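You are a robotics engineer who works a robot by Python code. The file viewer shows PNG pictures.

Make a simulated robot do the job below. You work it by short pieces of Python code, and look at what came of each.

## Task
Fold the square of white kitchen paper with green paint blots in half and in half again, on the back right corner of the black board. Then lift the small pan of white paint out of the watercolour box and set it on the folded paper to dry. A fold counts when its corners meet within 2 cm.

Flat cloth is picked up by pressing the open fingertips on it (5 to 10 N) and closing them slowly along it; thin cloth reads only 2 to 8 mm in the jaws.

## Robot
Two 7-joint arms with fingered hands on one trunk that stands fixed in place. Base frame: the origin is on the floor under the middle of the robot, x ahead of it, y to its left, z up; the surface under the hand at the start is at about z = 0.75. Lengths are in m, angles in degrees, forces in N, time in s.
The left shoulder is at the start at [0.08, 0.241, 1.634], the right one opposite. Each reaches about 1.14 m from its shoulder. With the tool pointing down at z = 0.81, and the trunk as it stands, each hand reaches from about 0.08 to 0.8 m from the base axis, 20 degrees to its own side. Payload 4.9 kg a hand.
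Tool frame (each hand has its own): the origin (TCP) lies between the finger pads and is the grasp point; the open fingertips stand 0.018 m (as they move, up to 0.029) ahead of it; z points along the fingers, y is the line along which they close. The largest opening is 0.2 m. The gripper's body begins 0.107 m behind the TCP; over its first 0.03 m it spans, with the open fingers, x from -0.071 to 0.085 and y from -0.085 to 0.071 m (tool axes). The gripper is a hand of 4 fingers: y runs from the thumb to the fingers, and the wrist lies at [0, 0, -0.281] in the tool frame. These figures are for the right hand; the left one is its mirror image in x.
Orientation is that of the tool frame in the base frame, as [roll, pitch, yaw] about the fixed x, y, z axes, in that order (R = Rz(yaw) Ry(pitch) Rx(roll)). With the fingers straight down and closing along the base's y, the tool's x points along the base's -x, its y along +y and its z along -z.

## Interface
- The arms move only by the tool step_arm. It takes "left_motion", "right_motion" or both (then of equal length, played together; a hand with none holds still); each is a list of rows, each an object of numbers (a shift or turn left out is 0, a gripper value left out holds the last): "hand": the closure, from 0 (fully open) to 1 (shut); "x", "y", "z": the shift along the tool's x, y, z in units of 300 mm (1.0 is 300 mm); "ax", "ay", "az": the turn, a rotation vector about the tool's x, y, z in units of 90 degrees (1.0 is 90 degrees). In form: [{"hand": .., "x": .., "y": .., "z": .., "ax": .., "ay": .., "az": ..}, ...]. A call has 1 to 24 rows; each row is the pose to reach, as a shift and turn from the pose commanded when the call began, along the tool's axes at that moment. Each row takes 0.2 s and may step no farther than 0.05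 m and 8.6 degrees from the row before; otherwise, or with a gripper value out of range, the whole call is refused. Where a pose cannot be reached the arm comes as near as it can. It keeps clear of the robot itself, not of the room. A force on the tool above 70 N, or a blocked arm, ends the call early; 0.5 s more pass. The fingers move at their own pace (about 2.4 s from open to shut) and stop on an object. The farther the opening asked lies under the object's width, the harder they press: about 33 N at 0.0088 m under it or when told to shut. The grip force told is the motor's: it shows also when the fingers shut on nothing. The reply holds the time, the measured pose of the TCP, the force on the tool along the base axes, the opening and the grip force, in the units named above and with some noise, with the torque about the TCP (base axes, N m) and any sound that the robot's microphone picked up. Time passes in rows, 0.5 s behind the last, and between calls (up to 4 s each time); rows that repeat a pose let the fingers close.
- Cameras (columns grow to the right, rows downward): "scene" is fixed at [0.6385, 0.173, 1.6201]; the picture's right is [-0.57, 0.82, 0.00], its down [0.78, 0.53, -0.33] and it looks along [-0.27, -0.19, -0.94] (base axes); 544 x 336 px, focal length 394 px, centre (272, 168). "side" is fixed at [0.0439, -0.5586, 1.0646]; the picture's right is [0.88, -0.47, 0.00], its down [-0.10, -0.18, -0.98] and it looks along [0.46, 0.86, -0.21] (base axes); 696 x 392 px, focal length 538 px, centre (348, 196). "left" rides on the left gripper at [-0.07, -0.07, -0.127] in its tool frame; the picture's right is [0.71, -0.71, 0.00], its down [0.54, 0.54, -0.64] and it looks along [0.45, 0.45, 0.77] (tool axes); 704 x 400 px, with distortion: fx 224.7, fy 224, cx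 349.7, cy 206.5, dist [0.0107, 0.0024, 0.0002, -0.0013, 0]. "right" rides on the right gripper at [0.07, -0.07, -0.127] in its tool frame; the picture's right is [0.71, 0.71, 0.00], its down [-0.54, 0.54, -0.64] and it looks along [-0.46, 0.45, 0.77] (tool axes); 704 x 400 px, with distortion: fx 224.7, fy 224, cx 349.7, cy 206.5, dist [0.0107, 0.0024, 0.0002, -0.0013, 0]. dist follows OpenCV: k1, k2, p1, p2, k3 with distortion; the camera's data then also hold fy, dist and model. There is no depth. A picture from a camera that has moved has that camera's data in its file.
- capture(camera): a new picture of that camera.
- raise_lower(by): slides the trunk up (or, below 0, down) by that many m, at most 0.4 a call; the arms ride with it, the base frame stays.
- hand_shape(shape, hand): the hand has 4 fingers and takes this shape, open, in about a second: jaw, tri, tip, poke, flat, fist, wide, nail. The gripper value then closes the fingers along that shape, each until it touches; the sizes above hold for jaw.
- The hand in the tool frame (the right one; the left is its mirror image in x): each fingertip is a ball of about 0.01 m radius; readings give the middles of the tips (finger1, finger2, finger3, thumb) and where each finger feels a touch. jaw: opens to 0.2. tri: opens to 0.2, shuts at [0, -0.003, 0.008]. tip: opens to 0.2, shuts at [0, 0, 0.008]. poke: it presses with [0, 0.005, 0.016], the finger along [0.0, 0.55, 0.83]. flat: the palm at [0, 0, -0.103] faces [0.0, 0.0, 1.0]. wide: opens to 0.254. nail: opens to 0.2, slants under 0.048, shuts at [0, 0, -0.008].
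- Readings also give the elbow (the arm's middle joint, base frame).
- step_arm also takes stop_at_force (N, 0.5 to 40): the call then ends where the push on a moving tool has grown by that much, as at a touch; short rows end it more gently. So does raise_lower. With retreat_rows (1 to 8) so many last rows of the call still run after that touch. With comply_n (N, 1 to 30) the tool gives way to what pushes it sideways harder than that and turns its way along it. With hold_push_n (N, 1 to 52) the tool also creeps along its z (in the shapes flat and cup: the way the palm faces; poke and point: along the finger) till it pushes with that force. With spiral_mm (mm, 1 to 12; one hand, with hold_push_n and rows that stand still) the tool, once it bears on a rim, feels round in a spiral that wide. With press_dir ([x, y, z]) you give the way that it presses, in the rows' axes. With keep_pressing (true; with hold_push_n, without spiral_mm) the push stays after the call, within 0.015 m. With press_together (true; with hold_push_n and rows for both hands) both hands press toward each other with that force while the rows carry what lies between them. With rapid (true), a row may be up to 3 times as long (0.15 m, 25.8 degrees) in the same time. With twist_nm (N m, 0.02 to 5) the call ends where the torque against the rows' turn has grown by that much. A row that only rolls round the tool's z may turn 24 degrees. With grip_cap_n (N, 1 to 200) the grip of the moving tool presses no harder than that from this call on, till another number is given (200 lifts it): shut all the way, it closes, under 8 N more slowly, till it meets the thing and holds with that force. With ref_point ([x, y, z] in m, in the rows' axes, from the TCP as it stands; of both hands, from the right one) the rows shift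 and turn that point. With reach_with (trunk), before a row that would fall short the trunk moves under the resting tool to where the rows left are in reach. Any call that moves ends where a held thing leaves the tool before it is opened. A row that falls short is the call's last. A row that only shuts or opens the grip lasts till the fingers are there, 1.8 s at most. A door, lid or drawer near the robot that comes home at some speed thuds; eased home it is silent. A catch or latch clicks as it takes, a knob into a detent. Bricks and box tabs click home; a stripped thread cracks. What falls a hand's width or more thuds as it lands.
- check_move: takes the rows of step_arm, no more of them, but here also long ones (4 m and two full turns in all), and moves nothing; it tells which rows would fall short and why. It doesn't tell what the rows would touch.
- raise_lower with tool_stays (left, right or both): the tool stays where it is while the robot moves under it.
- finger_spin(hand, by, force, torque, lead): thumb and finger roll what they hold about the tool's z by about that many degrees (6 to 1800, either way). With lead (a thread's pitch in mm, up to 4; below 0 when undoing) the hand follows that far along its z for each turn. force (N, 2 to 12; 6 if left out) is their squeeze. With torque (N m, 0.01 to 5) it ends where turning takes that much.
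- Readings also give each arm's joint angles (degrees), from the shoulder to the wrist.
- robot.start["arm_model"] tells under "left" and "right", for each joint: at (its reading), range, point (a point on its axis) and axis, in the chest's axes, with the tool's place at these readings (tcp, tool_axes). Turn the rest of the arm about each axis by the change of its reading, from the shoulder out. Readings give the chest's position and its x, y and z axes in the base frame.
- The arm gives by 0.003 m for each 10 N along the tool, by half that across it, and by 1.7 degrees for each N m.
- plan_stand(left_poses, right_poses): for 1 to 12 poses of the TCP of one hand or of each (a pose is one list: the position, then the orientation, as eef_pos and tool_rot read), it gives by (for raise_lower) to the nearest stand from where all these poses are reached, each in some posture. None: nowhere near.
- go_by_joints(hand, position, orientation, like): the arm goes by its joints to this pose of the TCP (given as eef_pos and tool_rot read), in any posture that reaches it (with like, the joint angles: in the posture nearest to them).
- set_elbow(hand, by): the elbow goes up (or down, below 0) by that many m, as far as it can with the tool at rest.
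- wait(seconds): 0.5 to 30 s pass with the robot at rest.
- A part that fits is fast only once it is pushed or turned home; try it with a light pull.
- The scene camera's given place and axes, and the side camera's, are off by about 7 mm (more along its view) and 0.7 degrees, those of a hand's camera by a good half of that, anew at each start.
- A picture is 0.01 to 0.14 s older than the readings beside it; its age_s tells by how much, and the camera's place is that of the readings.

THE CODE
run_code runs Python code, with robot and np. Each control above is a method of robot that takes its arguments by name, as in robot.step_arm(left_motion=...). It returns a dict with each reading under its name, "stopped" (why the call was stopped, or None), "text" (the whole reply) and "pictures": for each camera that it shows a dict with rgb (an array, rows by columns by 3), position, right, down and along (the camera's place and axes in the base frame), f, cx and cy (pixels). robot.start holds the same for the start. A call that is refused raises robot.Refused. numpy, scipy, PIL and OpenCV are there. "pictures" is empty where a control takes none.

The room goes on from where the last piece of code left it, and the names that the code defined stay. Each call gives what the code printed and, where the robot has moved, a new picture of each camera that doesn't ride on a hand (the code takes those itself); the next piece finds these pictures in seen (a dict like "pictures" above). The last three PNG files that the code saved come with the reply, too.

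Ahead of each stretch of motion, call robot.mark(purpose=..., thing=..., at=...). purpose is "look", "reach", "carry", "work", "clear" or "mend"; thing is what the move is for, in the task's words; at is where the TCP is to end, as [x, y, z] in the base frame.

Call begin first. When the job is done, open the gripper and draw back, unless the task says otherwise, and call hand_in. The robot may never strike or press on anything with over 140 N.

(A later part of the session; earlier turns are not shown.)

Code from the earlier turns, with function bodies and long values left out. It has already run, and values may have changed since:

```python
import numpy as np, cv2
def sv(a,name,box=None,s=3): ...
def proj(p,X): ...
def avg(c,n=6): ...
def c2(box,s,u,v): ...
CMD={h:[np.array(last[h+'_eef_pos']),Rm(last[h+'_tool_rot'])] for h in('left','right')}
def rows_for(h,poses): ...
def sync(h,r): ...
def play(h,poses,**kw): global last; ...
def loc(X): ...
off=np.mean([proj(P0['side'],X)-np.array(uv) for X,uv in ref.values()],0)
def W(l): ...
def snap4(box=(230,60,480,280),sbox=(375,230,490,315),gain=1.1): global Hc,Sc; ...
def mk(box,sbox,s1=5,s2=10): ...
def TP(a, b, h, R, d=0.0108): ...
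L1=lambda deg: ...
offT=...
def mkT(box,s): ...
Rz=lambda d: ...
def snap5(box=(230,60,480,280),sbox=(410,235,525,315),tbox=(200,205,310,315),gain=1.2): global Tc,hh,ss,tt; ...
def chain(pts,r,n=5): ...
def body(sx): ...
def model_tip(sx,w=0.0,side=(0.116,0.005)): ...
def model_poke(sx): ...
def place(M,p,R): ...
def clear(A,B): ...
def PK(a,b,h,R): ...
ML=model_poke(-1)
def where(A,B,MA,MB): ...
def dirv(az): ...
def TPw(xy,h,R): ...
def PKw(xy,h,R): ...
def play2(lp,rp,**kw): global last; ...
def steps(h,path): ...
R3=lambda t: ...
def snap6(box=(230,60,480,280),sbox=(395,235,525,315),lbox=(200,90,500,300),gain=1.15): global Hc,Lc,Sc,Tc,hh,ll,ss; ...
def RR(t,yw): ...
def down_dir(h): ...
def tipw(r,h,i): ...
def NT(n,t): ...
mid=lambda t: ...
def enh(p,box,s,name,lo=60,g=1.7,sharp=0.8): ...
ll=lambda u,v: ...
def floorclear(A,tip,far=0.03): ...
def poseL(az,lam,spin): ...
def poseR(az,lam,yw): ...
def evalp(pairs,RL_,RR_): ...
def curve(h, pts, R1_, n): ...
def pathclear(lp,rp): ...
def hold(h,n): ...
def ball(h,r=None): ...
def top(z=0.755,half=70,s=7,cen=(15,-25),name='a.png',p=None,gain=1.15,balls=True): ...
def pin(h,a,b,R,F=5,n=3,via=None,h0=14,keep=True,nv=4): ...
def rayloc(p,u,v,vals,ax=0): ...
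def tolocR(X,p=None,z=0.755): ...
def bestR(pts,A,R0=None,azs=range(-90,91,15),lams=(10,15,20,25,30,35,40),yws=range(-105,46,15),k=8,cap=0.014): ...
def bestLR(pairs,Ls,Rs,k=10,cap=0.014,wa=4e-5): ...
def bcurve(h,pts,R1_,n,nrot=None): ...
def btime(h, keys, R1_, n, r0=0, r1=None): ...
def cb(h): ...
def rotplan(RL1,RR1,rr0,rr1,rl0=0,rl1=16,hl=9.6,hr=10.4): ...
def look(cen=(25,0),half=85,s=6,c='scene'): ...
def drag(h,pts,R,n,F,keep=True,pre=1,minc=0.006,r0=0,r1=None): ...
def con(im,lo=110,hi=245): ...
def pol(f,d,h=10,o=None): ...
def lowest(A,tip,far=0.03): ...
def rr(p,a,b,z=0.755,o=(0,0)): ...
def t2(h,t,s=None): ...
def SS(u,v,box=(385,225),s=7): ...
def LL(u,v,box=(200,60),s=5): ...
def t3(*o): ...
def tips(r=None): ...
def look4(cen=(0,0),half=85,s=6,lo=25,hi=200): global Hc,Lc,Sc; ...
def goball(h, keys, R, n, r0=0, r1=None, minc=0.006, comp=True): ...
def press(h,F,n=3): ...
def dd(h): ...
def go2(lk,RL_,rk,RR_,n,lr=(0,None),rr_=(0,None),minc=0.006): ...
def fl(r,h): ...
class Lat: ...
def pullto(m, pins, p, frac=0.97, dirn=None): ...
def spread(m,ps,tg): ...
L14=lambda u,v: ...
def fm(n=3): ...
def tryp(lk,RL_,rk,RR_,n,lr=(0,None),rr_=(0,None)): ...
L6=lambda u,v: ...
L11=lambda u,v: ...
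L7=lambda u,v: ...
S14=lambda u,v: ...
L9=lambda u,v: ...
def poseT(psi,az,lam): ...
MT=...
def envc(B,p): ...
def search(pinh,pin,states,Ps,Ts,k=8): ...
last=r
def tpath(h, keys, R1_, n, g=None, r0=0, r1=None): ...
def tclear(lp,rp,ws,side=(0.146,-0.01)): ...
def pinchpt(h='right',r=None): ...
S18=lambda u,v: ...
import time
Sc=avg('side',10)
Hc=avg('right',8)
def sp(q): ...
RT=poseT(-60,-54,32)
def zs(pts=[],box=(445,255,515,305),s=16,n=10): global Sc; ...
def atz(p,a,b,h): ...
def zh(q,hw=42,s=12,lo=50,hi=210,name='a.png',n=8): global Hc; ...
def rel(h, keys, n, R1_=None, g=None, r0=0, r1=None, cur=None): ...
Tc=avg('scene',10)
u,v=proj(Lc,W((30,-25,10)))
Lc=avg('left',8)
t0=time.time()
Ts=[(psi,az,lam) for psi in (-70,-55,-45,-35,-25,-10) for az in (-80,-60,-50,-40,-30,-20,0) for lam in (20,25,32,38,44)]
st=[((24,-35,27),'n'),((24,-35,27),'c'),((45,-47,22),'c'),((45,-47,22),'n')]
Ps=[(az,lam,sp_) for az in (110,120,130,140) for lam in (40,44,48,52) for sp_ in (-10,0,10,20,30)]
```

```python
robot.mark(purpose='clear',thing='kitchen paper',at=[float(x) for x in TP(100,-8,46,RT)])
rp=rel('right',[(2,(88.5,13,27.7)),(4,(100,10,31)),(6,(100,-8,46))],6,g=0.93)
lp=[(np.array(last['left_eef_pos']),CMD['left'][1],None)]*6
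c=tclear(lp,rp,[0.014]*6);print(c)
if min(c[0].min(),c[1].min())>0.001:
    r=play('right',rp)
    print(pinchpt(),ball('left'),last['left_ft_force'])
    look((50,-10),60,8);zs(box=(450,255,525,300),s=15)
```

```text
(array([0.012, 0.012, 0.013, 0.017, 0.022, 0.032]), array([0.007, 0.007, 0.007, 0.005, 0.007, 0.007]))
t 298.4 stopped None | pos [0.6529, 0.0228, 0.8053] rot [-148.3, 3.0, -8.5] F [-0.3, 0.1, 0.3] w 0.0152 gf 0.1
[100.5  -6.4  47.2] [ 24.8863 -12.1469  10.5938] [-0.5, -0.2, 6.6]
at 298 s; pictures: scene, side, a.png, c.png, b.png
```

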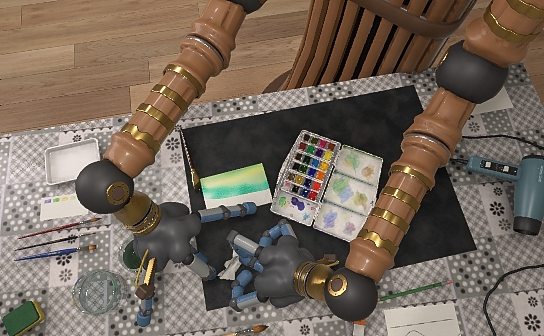

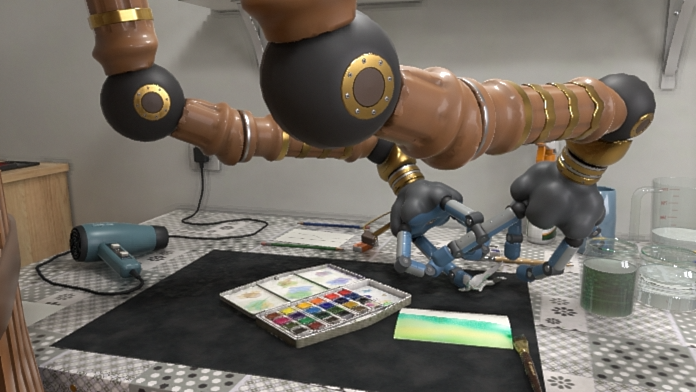

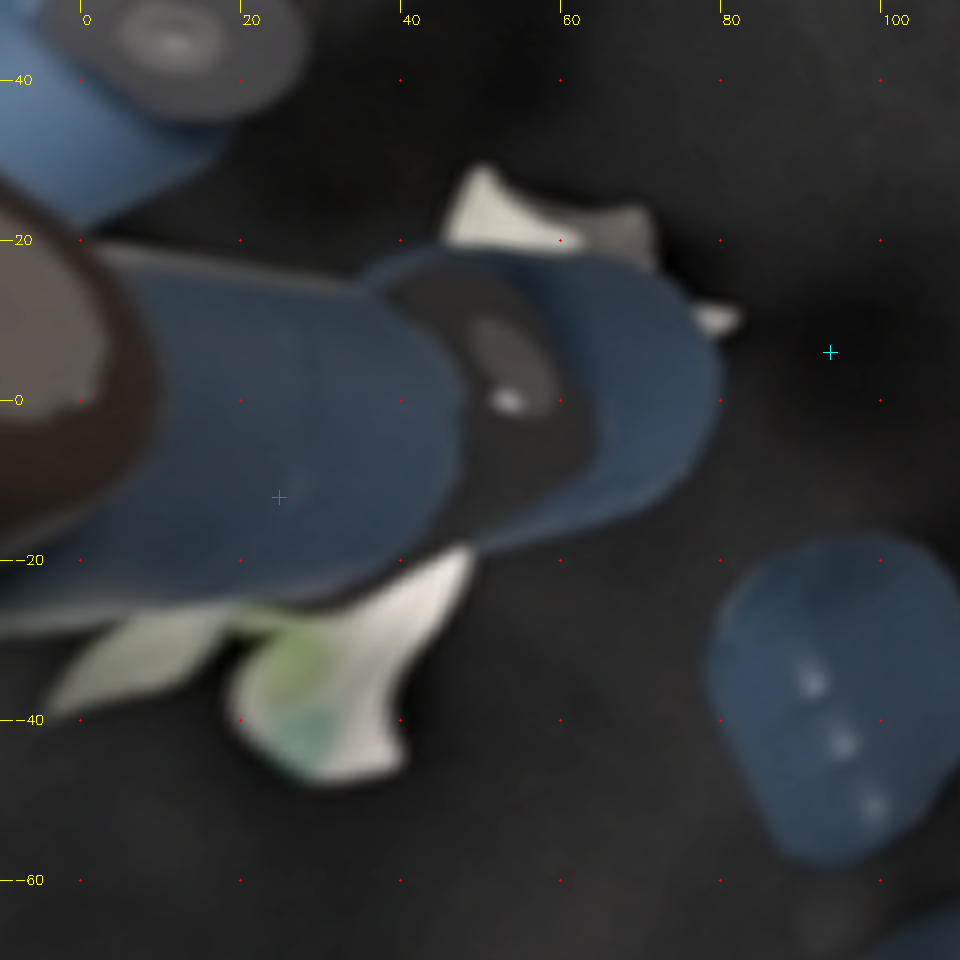

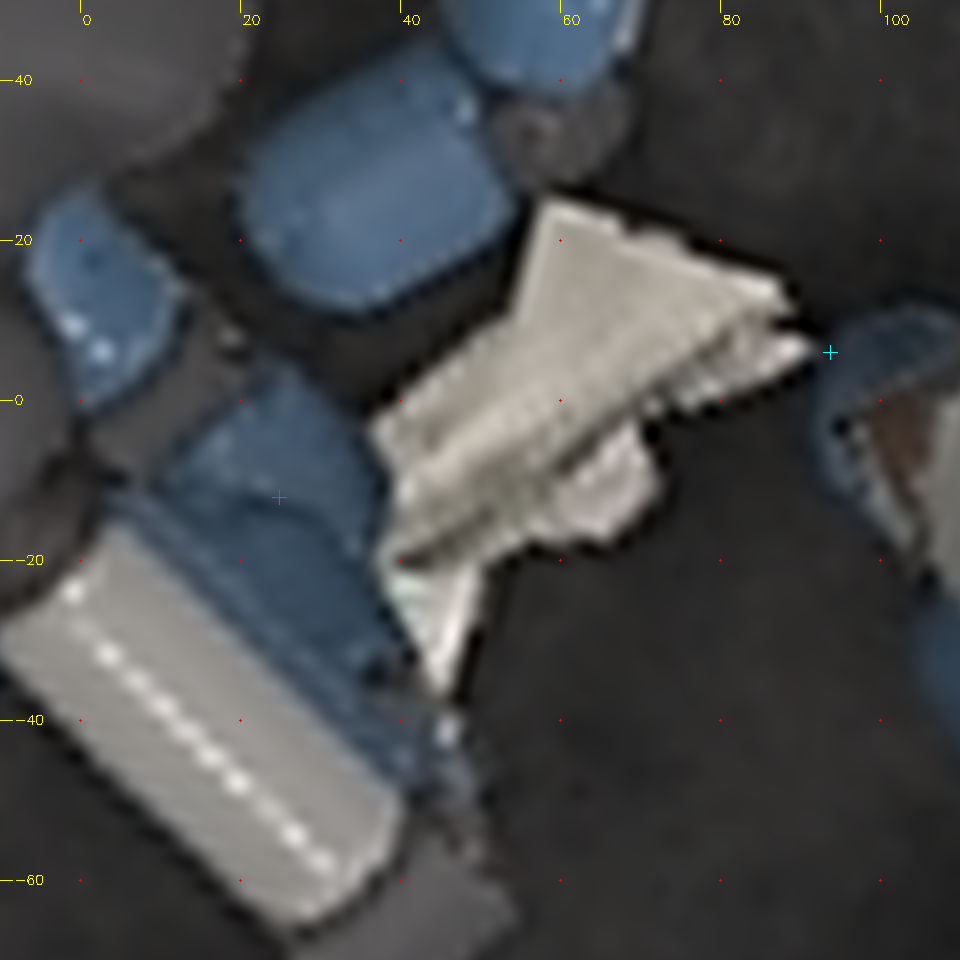

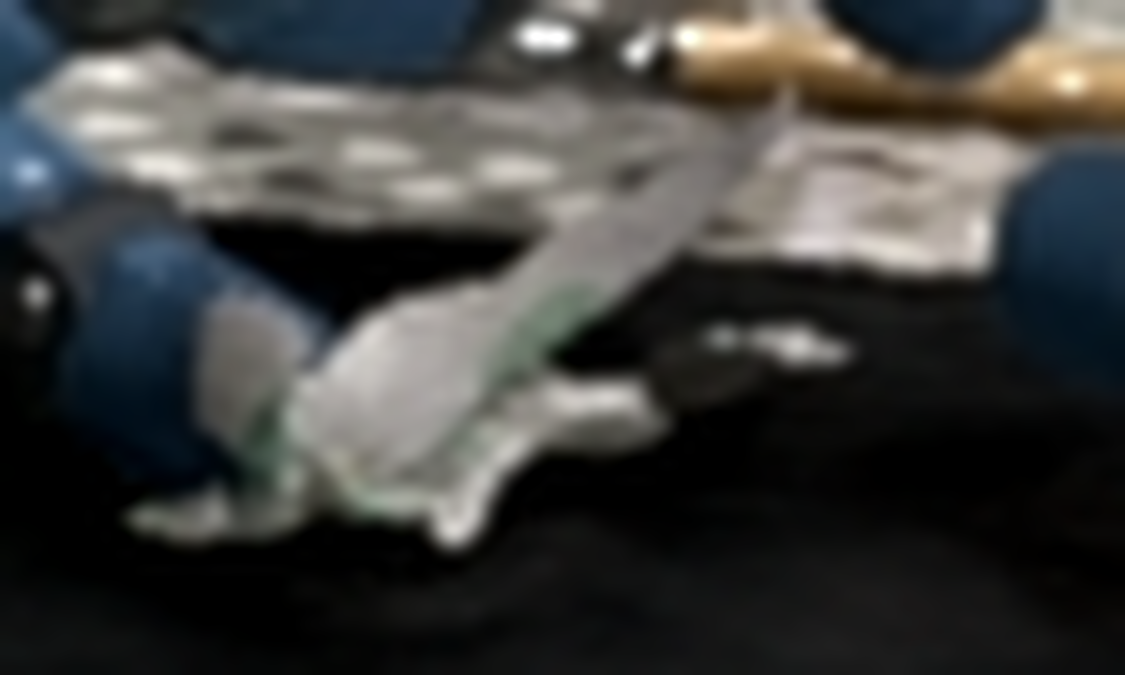

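```python
SZ=lambda u,v,box=(450,255),s=15:(Sc,*(np.array(c2(box,s,u,v))+off))
print('D',t3(rr(Hc,-4,-39),SZ(205,308)),t3(rr(Hc,-4,-39),SZ(235,298)),t3(rr(Hc,-4,-39),SZ(200,400)))
print('C',t3(rr(Hc,40,-46),SZ(455,548)),t3(rr(Hc,40,-46),SZ(480,515)))
print('B',t3(rr(Hc,82.5,10),SZ(850,352)),t3(rr(Tc,91,6.5,o=offT),SZ(850,352)))
print('A',t3(rr(Tc,88.5,12,o=offT),SZ(790,90)))
print('v1',t2((50,29.5),(58,25)))
print(loc(np.array(Hc['position'])))
zh((25,-28,10),36,14,lo=30,hi=230)
zs([],box=(452,268,490,297),s=28)
```

```text
D (array([ 18.2, -31.8,  25.8]), [0.0007, 0.0007]) (array([ 20.7, -31.3,  27.4]), [0.0015, 0.0015]) (array([ 15.8, -34.2,  18.8]), [0.0038, 0.0038])
C (array([ 43.6, -44.8,   6.5]), [0.001, 0.001]) (array([ 46. , -43.6,   9.8]), [0.001, 0.001])
B (array([86.9, 10.3, 10.6]), [0.0007, 0.0007]) (array([87.6,  8.6, 10.8]), [0.0002, 0.0002])
A (array([81.5, 16.7, 37.2]), [0.0012, 0.0012])
v1 (array([55.3, 28.1, 11.6]), [0.0011, 0.0011])
[172.6988  20.9994 192.8   ]
at 298 s; pictures: a.png, b.png
```

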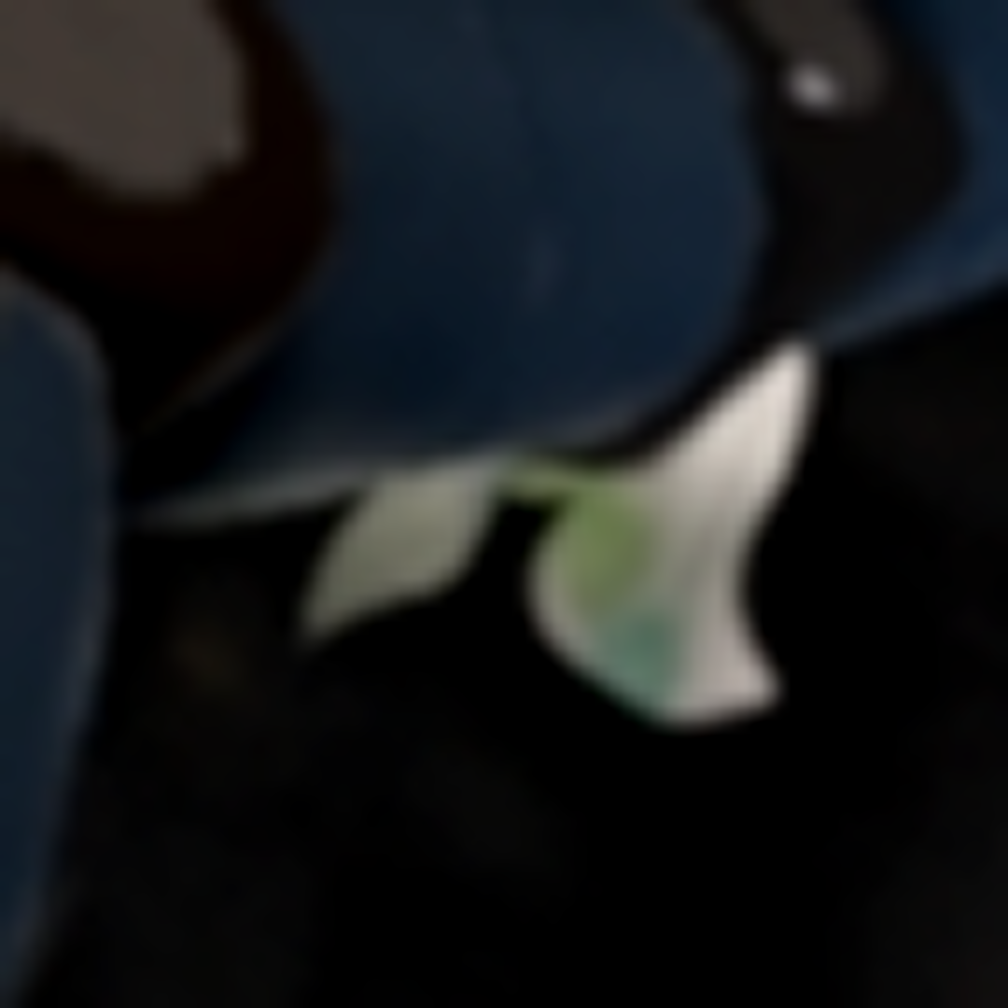

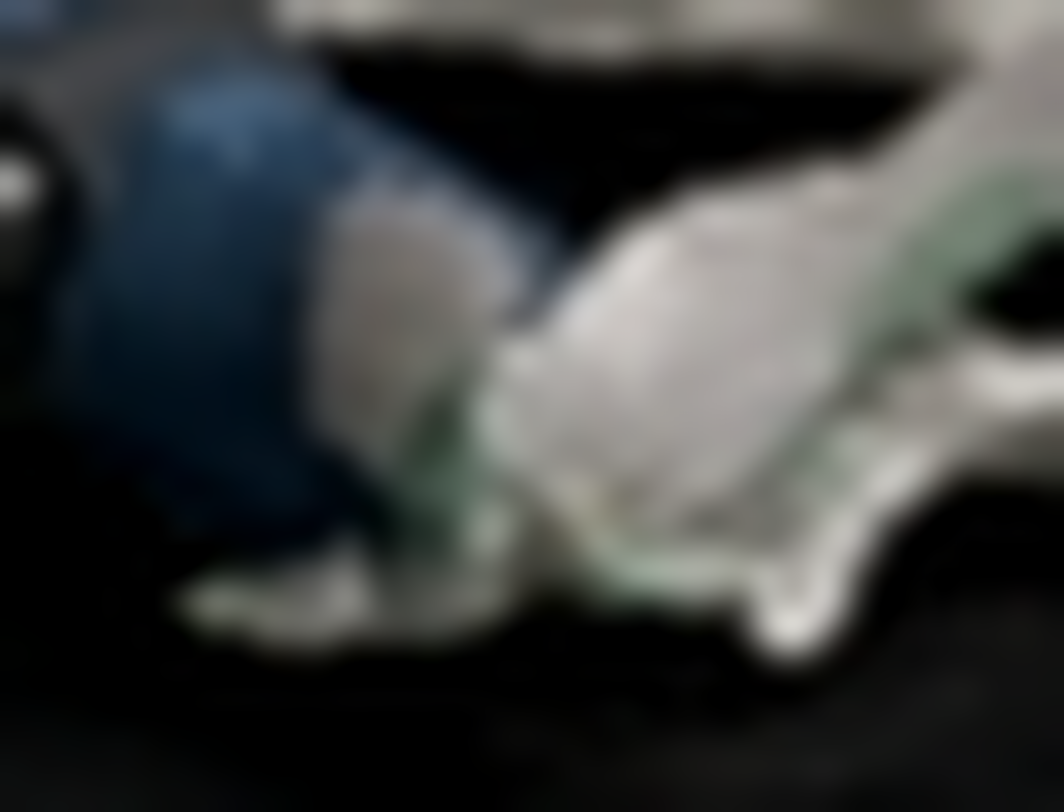

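```python
Ts=[(psi,az,lam) for psi in (-70,-60,-50,-40,-30,-20) for az in (psi-10,psi,psi+10) for lam in (15,20,25,30)]
st=[((24,-33,20),'n'),((24,-33,20),'c'),((45,-47,20),'c'),((45,-47,20),'n')]
Ps=[(az,lam,sp_) for az in (95,110,125,140,155) for lam in (40,45,50,55) for sp_ in (0,10,20,30,40,50)]
for L_ in (15,20,25,30):
    search('left',(24.5,-12,10.5),st,Ps,[t for t in Ts if t[2]==L_],k=4);print()
```

```text
-0.0002 0.001 0.008 0.003 (140, 50, 0) (-20, -30, 15) 11 42
-0.0005 0.001 0.008 0.003 (140, 50, 10) (-20, -30, 15) 20 42
-0.0006 0.001 0.014 0.003 (140, 50, 10) (-20, -20, 15) 20 42
-0.0007 0.001 0.008 0.003 (140, 50, 10) (-20, -10, 15) 20 43

0.0002 0.002 0.006 0.003 (140, 50, 0) (-20, -30, 20) 11 40
0.0001 0.002 0.006 0.006 (140, 45, 0) (-20, -30, 20) 9 40
-0.0001 0.002 0.006 0.003 (140, 50, 10) (-20, -30, 20) 20 40
-0.0002 0.002 0.013 0.003 (140, 50, 10) (-20, -20, 20) 20 41

0.0003 0.002 0.004 0.006 (140, 45, 10) (-20, -30, 25) 19 39
0.0003 0.002 0.004 0.003 (140, 50, 10) (-20, -30, 25) 20 39
0.0002 0.002 0.004 0.006 (140, 45, 0) (-20, -30, 25) 9 39
0.0001 0.002 0.013 0.006 (140, 45, 10) (-20, -20, 25) 19 39

0.0007 0.002 0.002 0.009 (140, 40, 10) (-20, -30, 30) 20 38
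0.0007 0.002 0.002 0.006 (140, 45, 10) (-20, -30, 30) 19 38
0.0007 0.002 0.002 0.003 (140, 50, 10) (-20, -30, 30) 20 38
0.0004 0.002 0.007 0.009 (140, 40, 10) (-20, -20, 30) 20 39
at 298 s; pictures: none, as the robot has not moved
```

```python
Ts=[(psi,az,lam) for psi in (-40,-35,-30,-25,-20) for az in (psi-10,psi-5,psi,psi+5,psi+10) for lam in (20,24,28)]
st=[((22.5,-34,20.5),'n'),((22.5,-34,20.5),'c'),((50,-49,21),'c'),((50,-49,21),'n')]
for P_ in [(140,44,-10),(140,44,0),(140,44,10),(135,44,10),(130,44,20),(145,44,5),(150,44,0),(125,44,30)]:
    search('left',(24.8,-12.1,10.5),st,[P_],Ts,k=2)
A=place(ML,np.array(last['left_eef_pos']),CMD['left'][1])
R=poseT(-25,-30,24);B=place(MT[1,'n'],TP(22.5,-34,20.5,R),R)
D_=np.linalg.norm(A[:,None,:3]-B[None,:,:3],axis=2)-A[:,None,3]-B[None,:,3]
for k in np.argsort(D_.ravel())[:10]:
    i,j=np.unravel_index(k,D_.shape);print(round(D_[i,j]*1000,1),np.round(loc(A[i,:3])),A[i,3],np.round(loc(B[j,:3])),B[j,3])
```

```text
-0.0092 -0.008 0.005 0.007 (140, 44, -10) (-20, -30, 24) 0 39
-0.0103 -0.009 0.005 0.007 (140, 44, -10) (-25, -35, 24) 0 34
0.0016 0.003 0.004 0.007 (140, 44, 0) (-20, -30, 28) 9 38
0.0005 0.002 0.004 0.007 (140, 44, 0) (-25, -35, 28) 9 34
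0.002 0.004 0.004 0.007 (140, 44, 10) (-20, -30, 28) 19 38
0.0019 0.004 0.008 0.007 (140, 44, 10) (-20, -25, 28) 19 39
0.0019 0.004 0.009 0.007 (135, 44, 10) (-20, -20, 28) 16 39
0.0018 0.003 0.004 0.007 (135, 44, 10) (-25, -35, 28) 16 34
0.0014 0.003 0.013 0.007 (130, 44, 20) (-25, -25, 28) 23 34
0.0014 0.003 0.008 0.007 (130, 44, 20) (-25, -30, 28) 23 34
0.002 0.004 0.004 0.007 (145, 44, 5) (-20, -30, 28) 18 38
0.0019 0.004 0.008 0.007 (145, 44, 5) (-20, -25, 28) 18 39
0.0009 0.003 0.005 0.007 (150, 44, 0) (-20, -30, 24) 18 39
0.0009 0.003 0.004 0.007 (150, 44, 0) (-20, -30, 28) 18 38
-0.001 0.001 0.004 0.005 (125, 44, 30) (-40, -30, 28) 30 21
-0.0011 0.0 0.008 0.005 (125, 44, 30) (-40, -35, 28) 30 20
-13.0 [ 17. -25. 126.] 0.0115 [ 11. -33. 127.] 0.0115
-6.2 [ 27. -35. 123.] 0.0115 [ 11. -33. 127.] 0.0115
-6.2 [ 27. -35. 123.] 0.0115 [ 11. -33. 127.] 0.0115
-5.9 [ 17. -25. 126.] 0.0115 [  7. -30. 113.] 0.0115
-4.8 [ 19. -16.  68.] 0.0115 [  4. -27.  65.] 0.0115
-4.4 [ 17. -25. 126.] 0.0115 [ 15. -35. 141.] 0.0115
-4.2 [ 15. -12.  65.] 0.0115 [  4. -27.  65.] 0.0115
-3.7 [  7. -14. 129.] 0.0115 [ 11. -33. 127.] 0.0115
-3.2 [ 22. -21.  71.] 0.0115 [  4. -27.  65.] 0.0115
-2.6 [ 22. -21.  71.] 0.0115 [  4. -27.  77.] 0.0115
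at 298 s; pictures: none, as the robot has not moved
```

```python
print(dd('left'),dd('right'))
RT=poseT(-22,-27,27);RLq=poseL(140,44,10)
b0=ball('left')
lp=rel('left',[(2,b0+(0,0,3.5)),(5,b0+(0,0,3.5)),(7,b0+(0,0,0.5))],7,RLq,r0=1,r1=6,cur=b0)
rp=rel('right',[(3,(72,-30,49)),(7,(27,-38,42))],7,RT)
c=tclear(lp,rp,[0.014]*7);print(c)
rp2=[(TP(*q,RT),RT,None) for q in [(25,-36,32),(22.5,-34,20.5),(35,-40,24),(50,-49,21)]]
print(tclear([lp[-1]]*4,rp2,[0.014,0.014,0,0]))
print(robot.check_move(left_motion=rows_for('left',lp),right_motion=rows_for('right',rp))['text'][:400])
```

```text
[-0.6617  0.4921 -3.    ] [ 0.4508  0.2172 -2.9323]
(array([ 0.038,  0.02 ,  0.003, -0.011, -0.01 ,  0.002,  0.008]), array([0.007, 0.008, 0.008, 0.008, 0.008, 0.007, 0.005]))
(array([0.008, 0.004, 0.007, 0.01 ]), array([0.005, 0.005, 0.005, 0.005]))
every row is in reach
left fingertips at the last pose, as now bent (base frame): [[0.552, 0.093, 0.797], [0.594, 0.081, 0.816], [0.616, 0.114, 0.789], [0.59, 0.071, 0.759]]
right fingertips at the last pose, as now bent (base frame): [[0.708, 0.109, 0.817], [0.583, 0.036, 0.785], [0.451, -0.029, 0.805], [0.568, 0.062, 0.8]]
at 298 s; pictures: scene, side
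```

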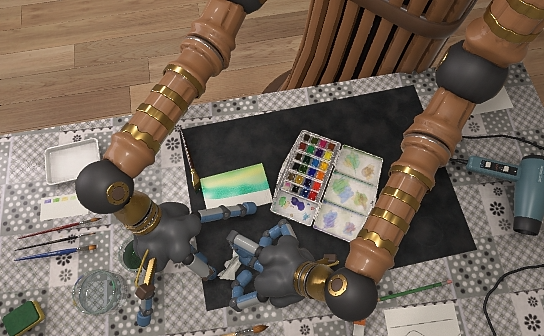

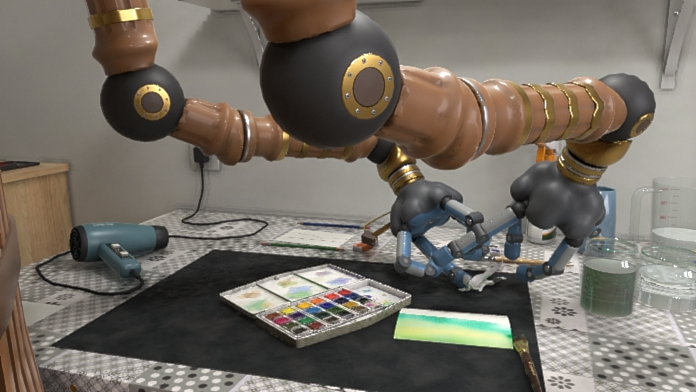

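```python
lp=rel('left',[(1,b0+(0,0,4)),(3,b0+(0,0,5)),(5,b0+(0,0,1.5))],8,RLq,r0=0,r1=4,cur=b0)
best=[]
for k1 in [(85,-30,48),(80,-40,46),(85,-38,45)]:
  for k2 in [(50,-50,43),(48,-55,42),(55,-55,40)]:
    for r0_,r1_ in [(0,6),(0,7),(1,8)]:
        rp=rel('right',[(3,k1),(6,k2),(8,(27,-38,40))],8,RT,r0=r0_,r1=r1_)
        c=tclear(lp,rp,[0.014]*8);best.append((c[0].min(),c[1].min(),k1,k2,r0_,r1_,steps('right',rp)))
best.sort(reverse=True)
for b in best[:6]:print(b)
```

```text
(np.float64(0.005), np.float64(0.006), (85, -38, 45), (55, -55, 40), 1, 8, (np.float64(0.02), np.float64(6.1)))
(np.float64(0.005), np.float64(0.006), (85, -38, 45), (55, -55, 40), 0, 7, (np.float64(0.02), np.float64(6.1)))
(np.float64(0.005), np.float64(0.006), (85, -38, 45), (55, -55, 40), 0, 6, (np.float64(0.02), np.float64(7.0)))
(np.float64(0.004), np.float64(0.006), (85, -38, 45), (50, -50, 43), 0, 6, (np.float64(0.015), np.float64(7.0)))
(np.float64(0.004), np.float64(0.006), (85, -38, 45), (48, -55, 42), 1, 8, (np.float64(0.016), np.float64(6.1)))
(np.float64(0.004), np.float64(0.006), (85, -38, 45), (48, -55, 42), 0, 7, (np.float64(0.016), np.float64(6.1)))
at 298 s; pictures: none, as the robot has not moved
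```

```python
rp=rel('right',[(3,(85,-38,45)),(6,(55,-55,40)),(8,(27,-38,40))],8,RT,r0=0,r1=7)
print(tclear(lp,rp,[0.014]*8))
robot.mark(purpose='reach',thing='kitchen paper',at=[float(x) for x in TP(22.5,-34,20.5,RT)])
r=play2(lp,rp)
print(pinchpt(),ball('left'))
sync('left',last)
press('left',7,3)
look((40,-15),60,8);zs(box=(450,255,525,300),s=15)
```

```text
(array([0.038, 0.024, 0.012, 0.005, 0.006, 0.011, 0.012, 0.008]), array([0.008, 0.009, 0.009, 0.008, 0.006, 0.006, 0.006, 0.006]))
t 300.5 stopped None | pos [0.5889, 0.0783, 0.7682] rot [136.6, 6.9, 17.6] F [0.0, 0.7, 4.7] w 0.0002 gf 0.0
t 300.5 stopped None | pos [0.5773, 0.0448, 0.798] rot [-153.5, -2.1, 28.4] F [-0.2, 0.8, -0.4] w 0.0152 gf 0.0
[ 27.1 -39.3  39.5] [ 23.1891 -11.0248  11.2878]
t 301.2 stopped None | pos [0.5897, 0.0765, 0.7664] rot [136.6, 6.9, 17.6] F [-0.5, 0.6, 5.8] w 0.0002 gf 0.1
[ 24.5262 -11.5517  10.0648] [ 13.6229 -34.288   46.8605]
at 301 s; pictures: scene, side, a.png, c.png, b.png
```

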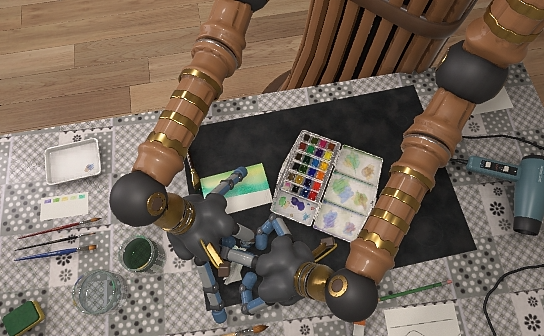

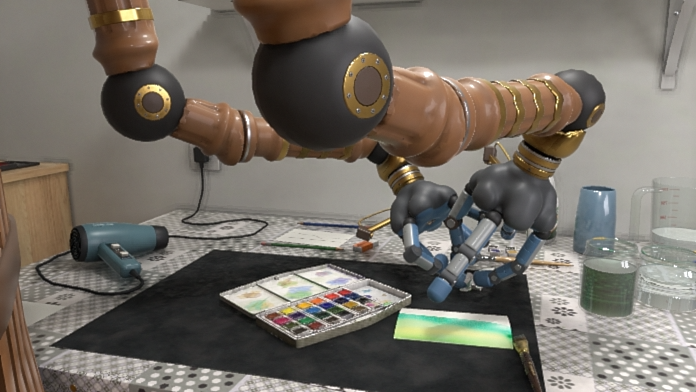

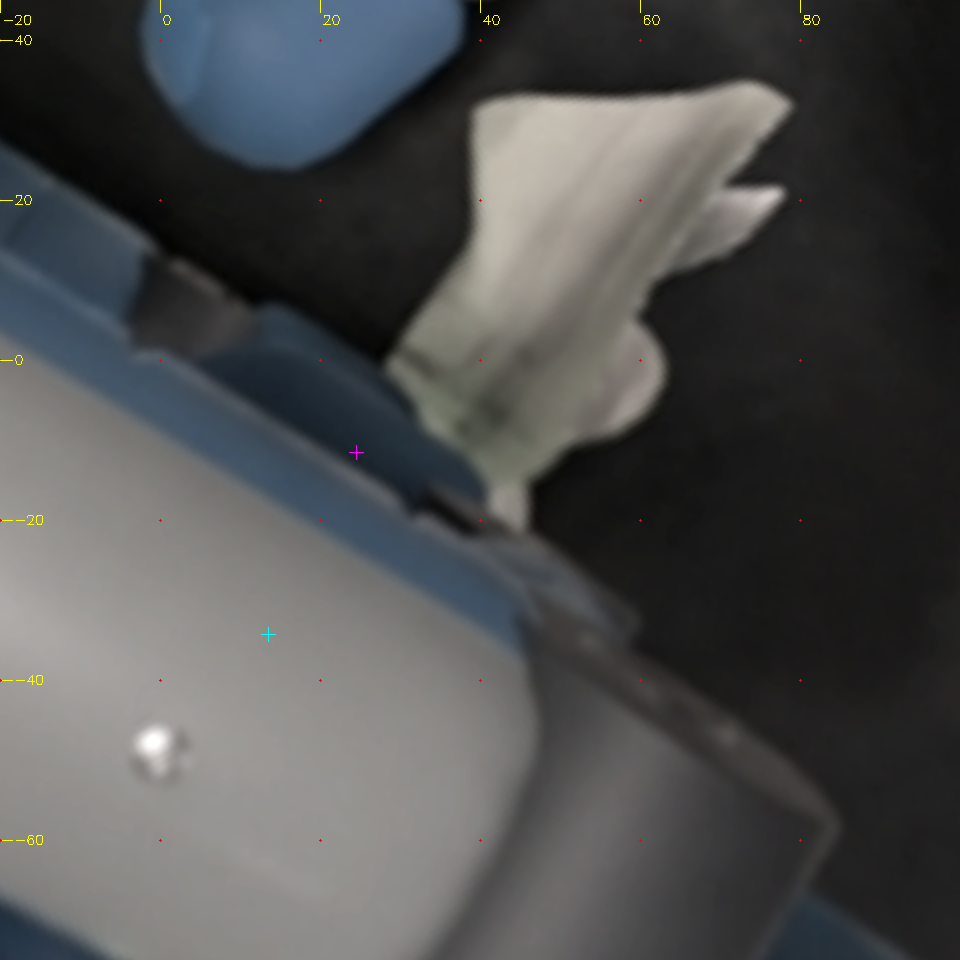

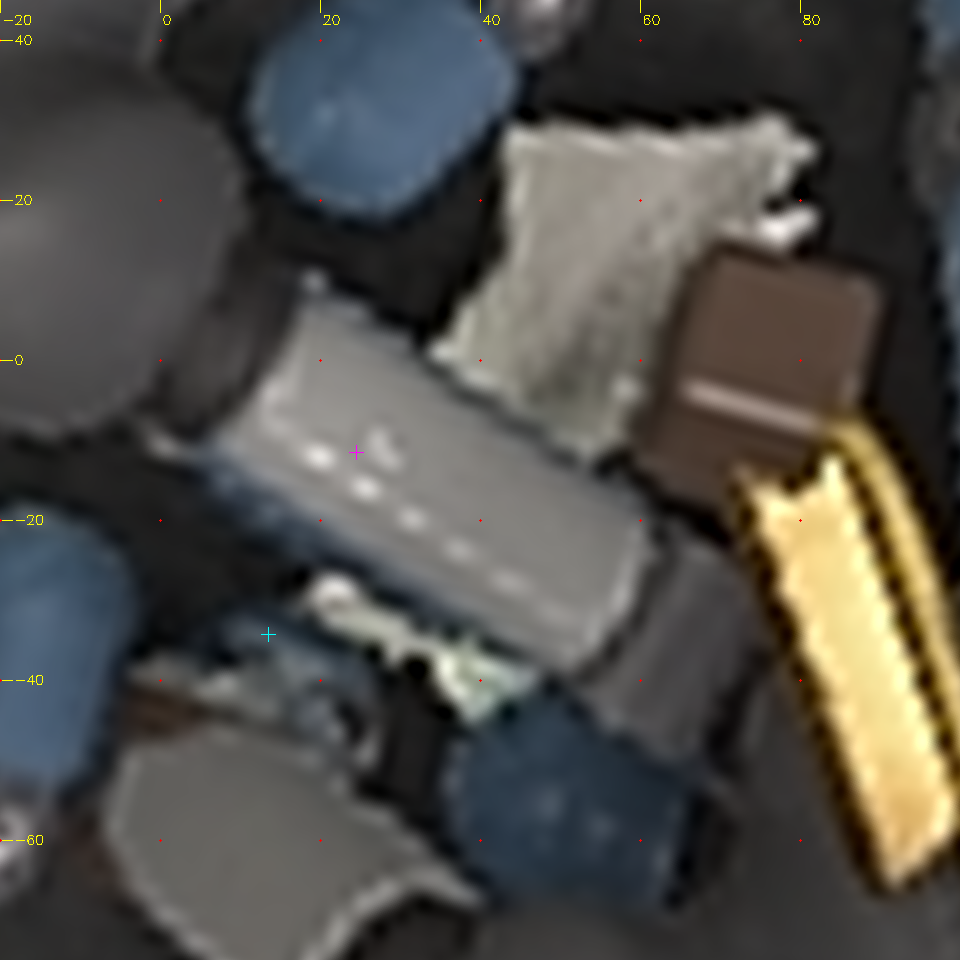

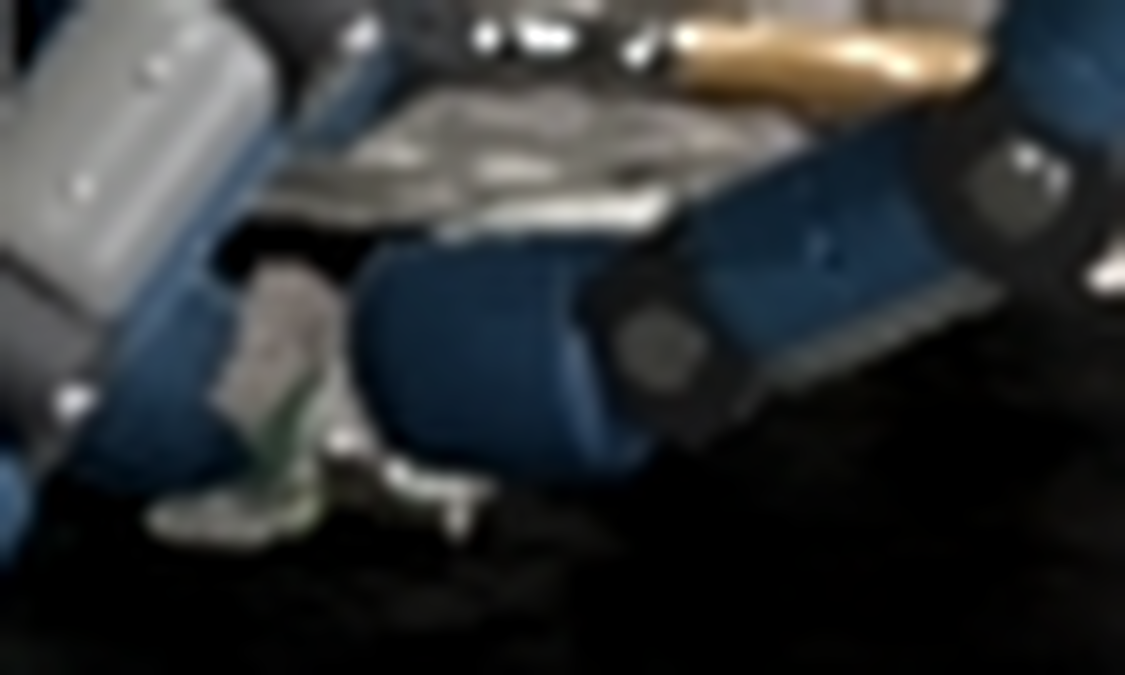

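```python
for a_ in [(20,-28),(23,-29),(28,-33),(38,-44),(46,-39)]:
    print(a_,t3(rr(Tc,*a_,o=offT),SZ(272,262)))
print('B',t2((78,21),(82,18)),'A',t2((79,32),(82,26)),'v1',t2((39,32),(43,28)))
print([np.round(loc(tipw(last,'right',i)),1) for i in range(4)])
Tc=avg('scene',12);top(cen=(28,-35),half=30,s=16,p=Tc,name='c.png',gain=1.0)
zs([(20,-25,28),(20,-32,30),(20,-40,32)],box=(452,264,490,297),s=28)
u,v=proj(Lc,W((25,-28,15)));Lc=avg('left',8);sv(con(Lc['rgb'],10,200),'a.png',(int(u-70),int(v-60),int(u+70),int(v+60)),7)
```

```text
(20, -28) (array([ 21.3, -23.2,  27.7]), [0.0042, 0.0042])
(23, -29) (array([ 22.8, -24.1,  28. ]), [0.0028, 0.0028])
(28, -33) (array([ 25.1, -27.8,  29.3]), [0.0003, 0.0003])
(38, -44) (array([ 29.7, -37.7,  33. ]), [0.0046, 0.0046])
(46, -39) (array([ 33.7, -33. ,  31.6]), [0.0084, 0.0084])
B (array([78.1, 20.4,  9.6]), [0.0011, 0.0011]) A (array([76.2, 29.8, 28.9]), [0.0012, 0.0012]) v1 (array([39.9, 30.7, 20.4]), [0.0001, 0.0001])
[array([91.8, 90.8, 63.3]), array([ 41. , -45.1,  32.1]), array([ -19.4, -179.3,   52.6]), array([ 13.6, -34.3,  46.9])]
at 301 s; pictures: c.png, b.png, a.png
```

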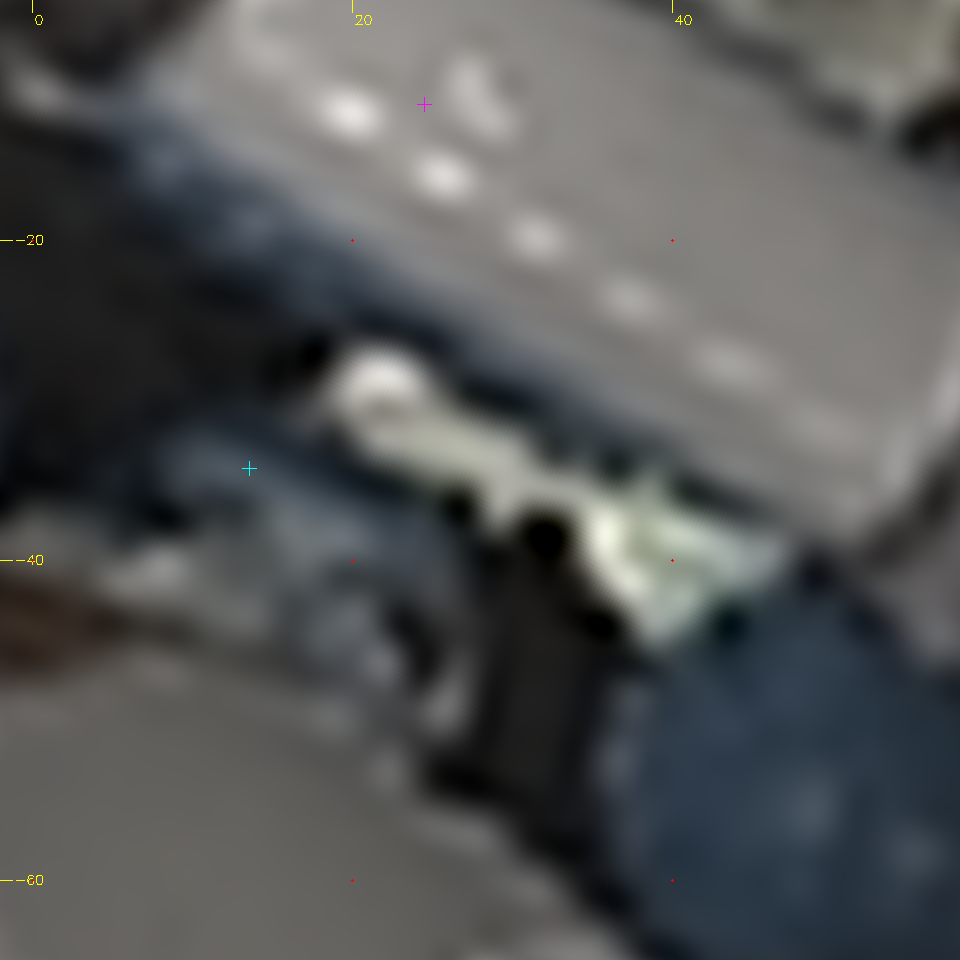

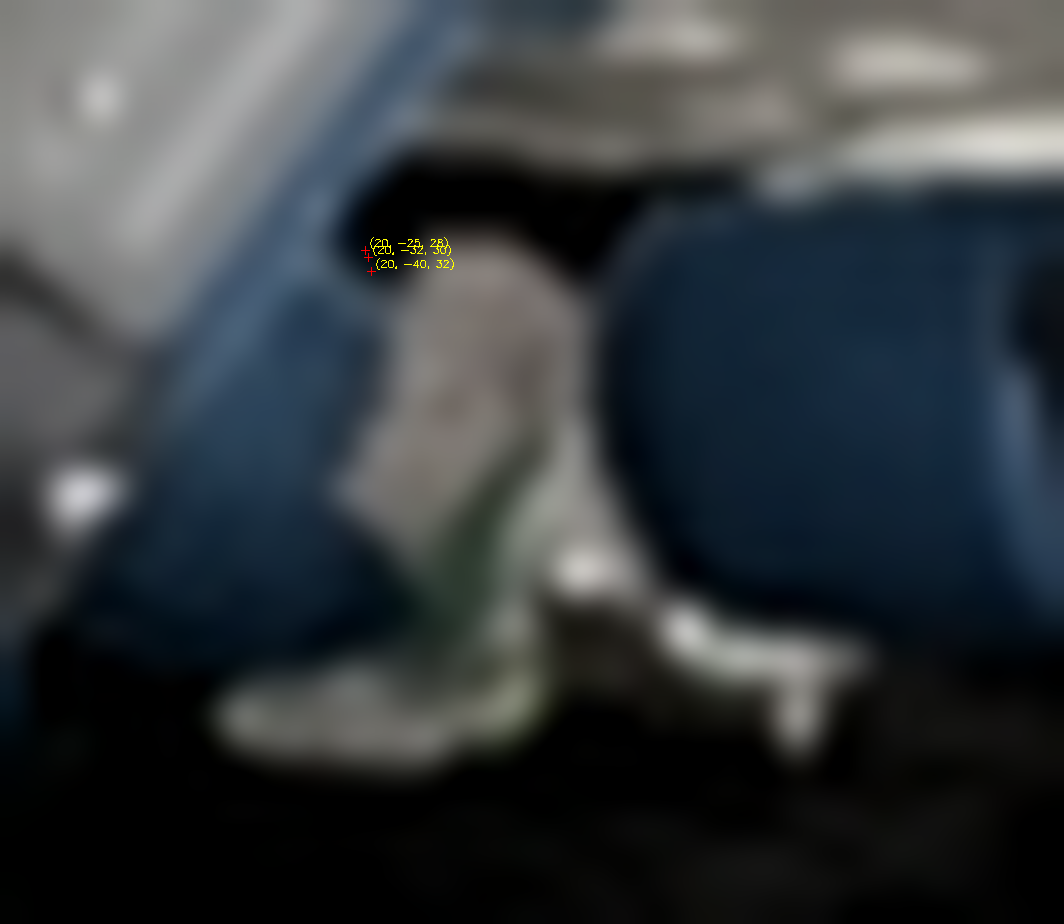

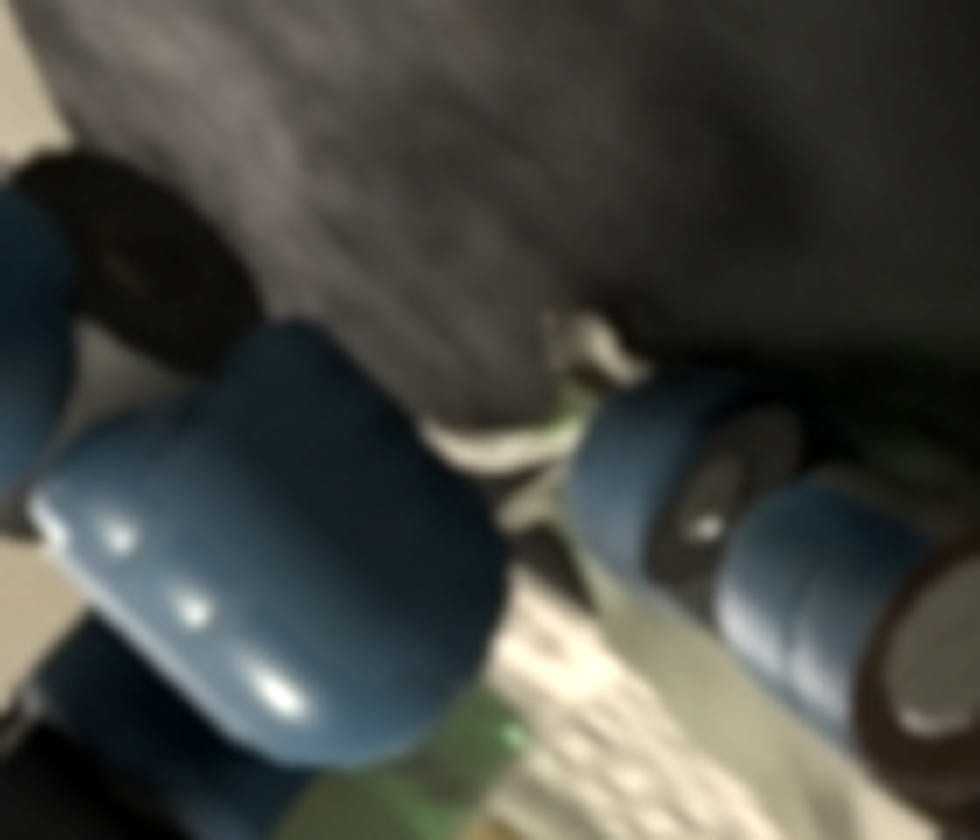

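```python
lpn=[(np.array(last['left_eef_pos']),CMD['left'][1],None)]
for q in [(25,-29,24),(25,-31,24),(24,-32,24),(24,-31,25)]:
    rp=rel('right',[(2,(q[0],q[1]-1.5,32)),(4,q)],4);print(q,tclear(lpn*4,rp,[0.014]*4))
rp=rel('right',[(2,(24.5,-33,32)),(4,(24.5,-31,24.5))],4)
r=play('right',rp)
print(pinchpt(),[np.round(loc(tipw(last,'right',i)),1) for i in (1,3)],ball('left'),last['left_ft_force'])
look((35,-20),50,10);zs([],box=(452,264,490,297),s=28)
```

```text
(25, -29, 24) (array([ 0.004,  0.002,  0.002, -0.   ]), array([0.007, 0.007, 0.007, 0.007]))
(25, -31, 24) (array([0.005, 0.004, 0.003, 0.001]), array([0.007, 0.007, 0.007, 0.007]))
(24, -32, 24) (array([0.006, 0.003, 0.002, 0.001]), array([0.007, 0.007, 0.007, 0.007]))
(24, -31, 25) (array([0.005, 0.003, 0.002, 0.001]), array([0.007, 0.007, 0.007, 0.007]))
t 302.6 stopped None | pos [0.5806, 0.053, 0.7813] rot [-153.4, -2.2, 28.3] F [-0.3, 0.1, -0.5] w 0.0152 gf 0.0
[ 24.5 -30.9  22.8] [array([ 38.2, -36.2,  15.4]), array([ 10.8, -25.5,  30.2])] [ 25.6386 -12.7453   8.9987] [-0.7, 0.6, 7.4]
at 303 s; pictures: scene, side, a.png, c.png, b.png
```

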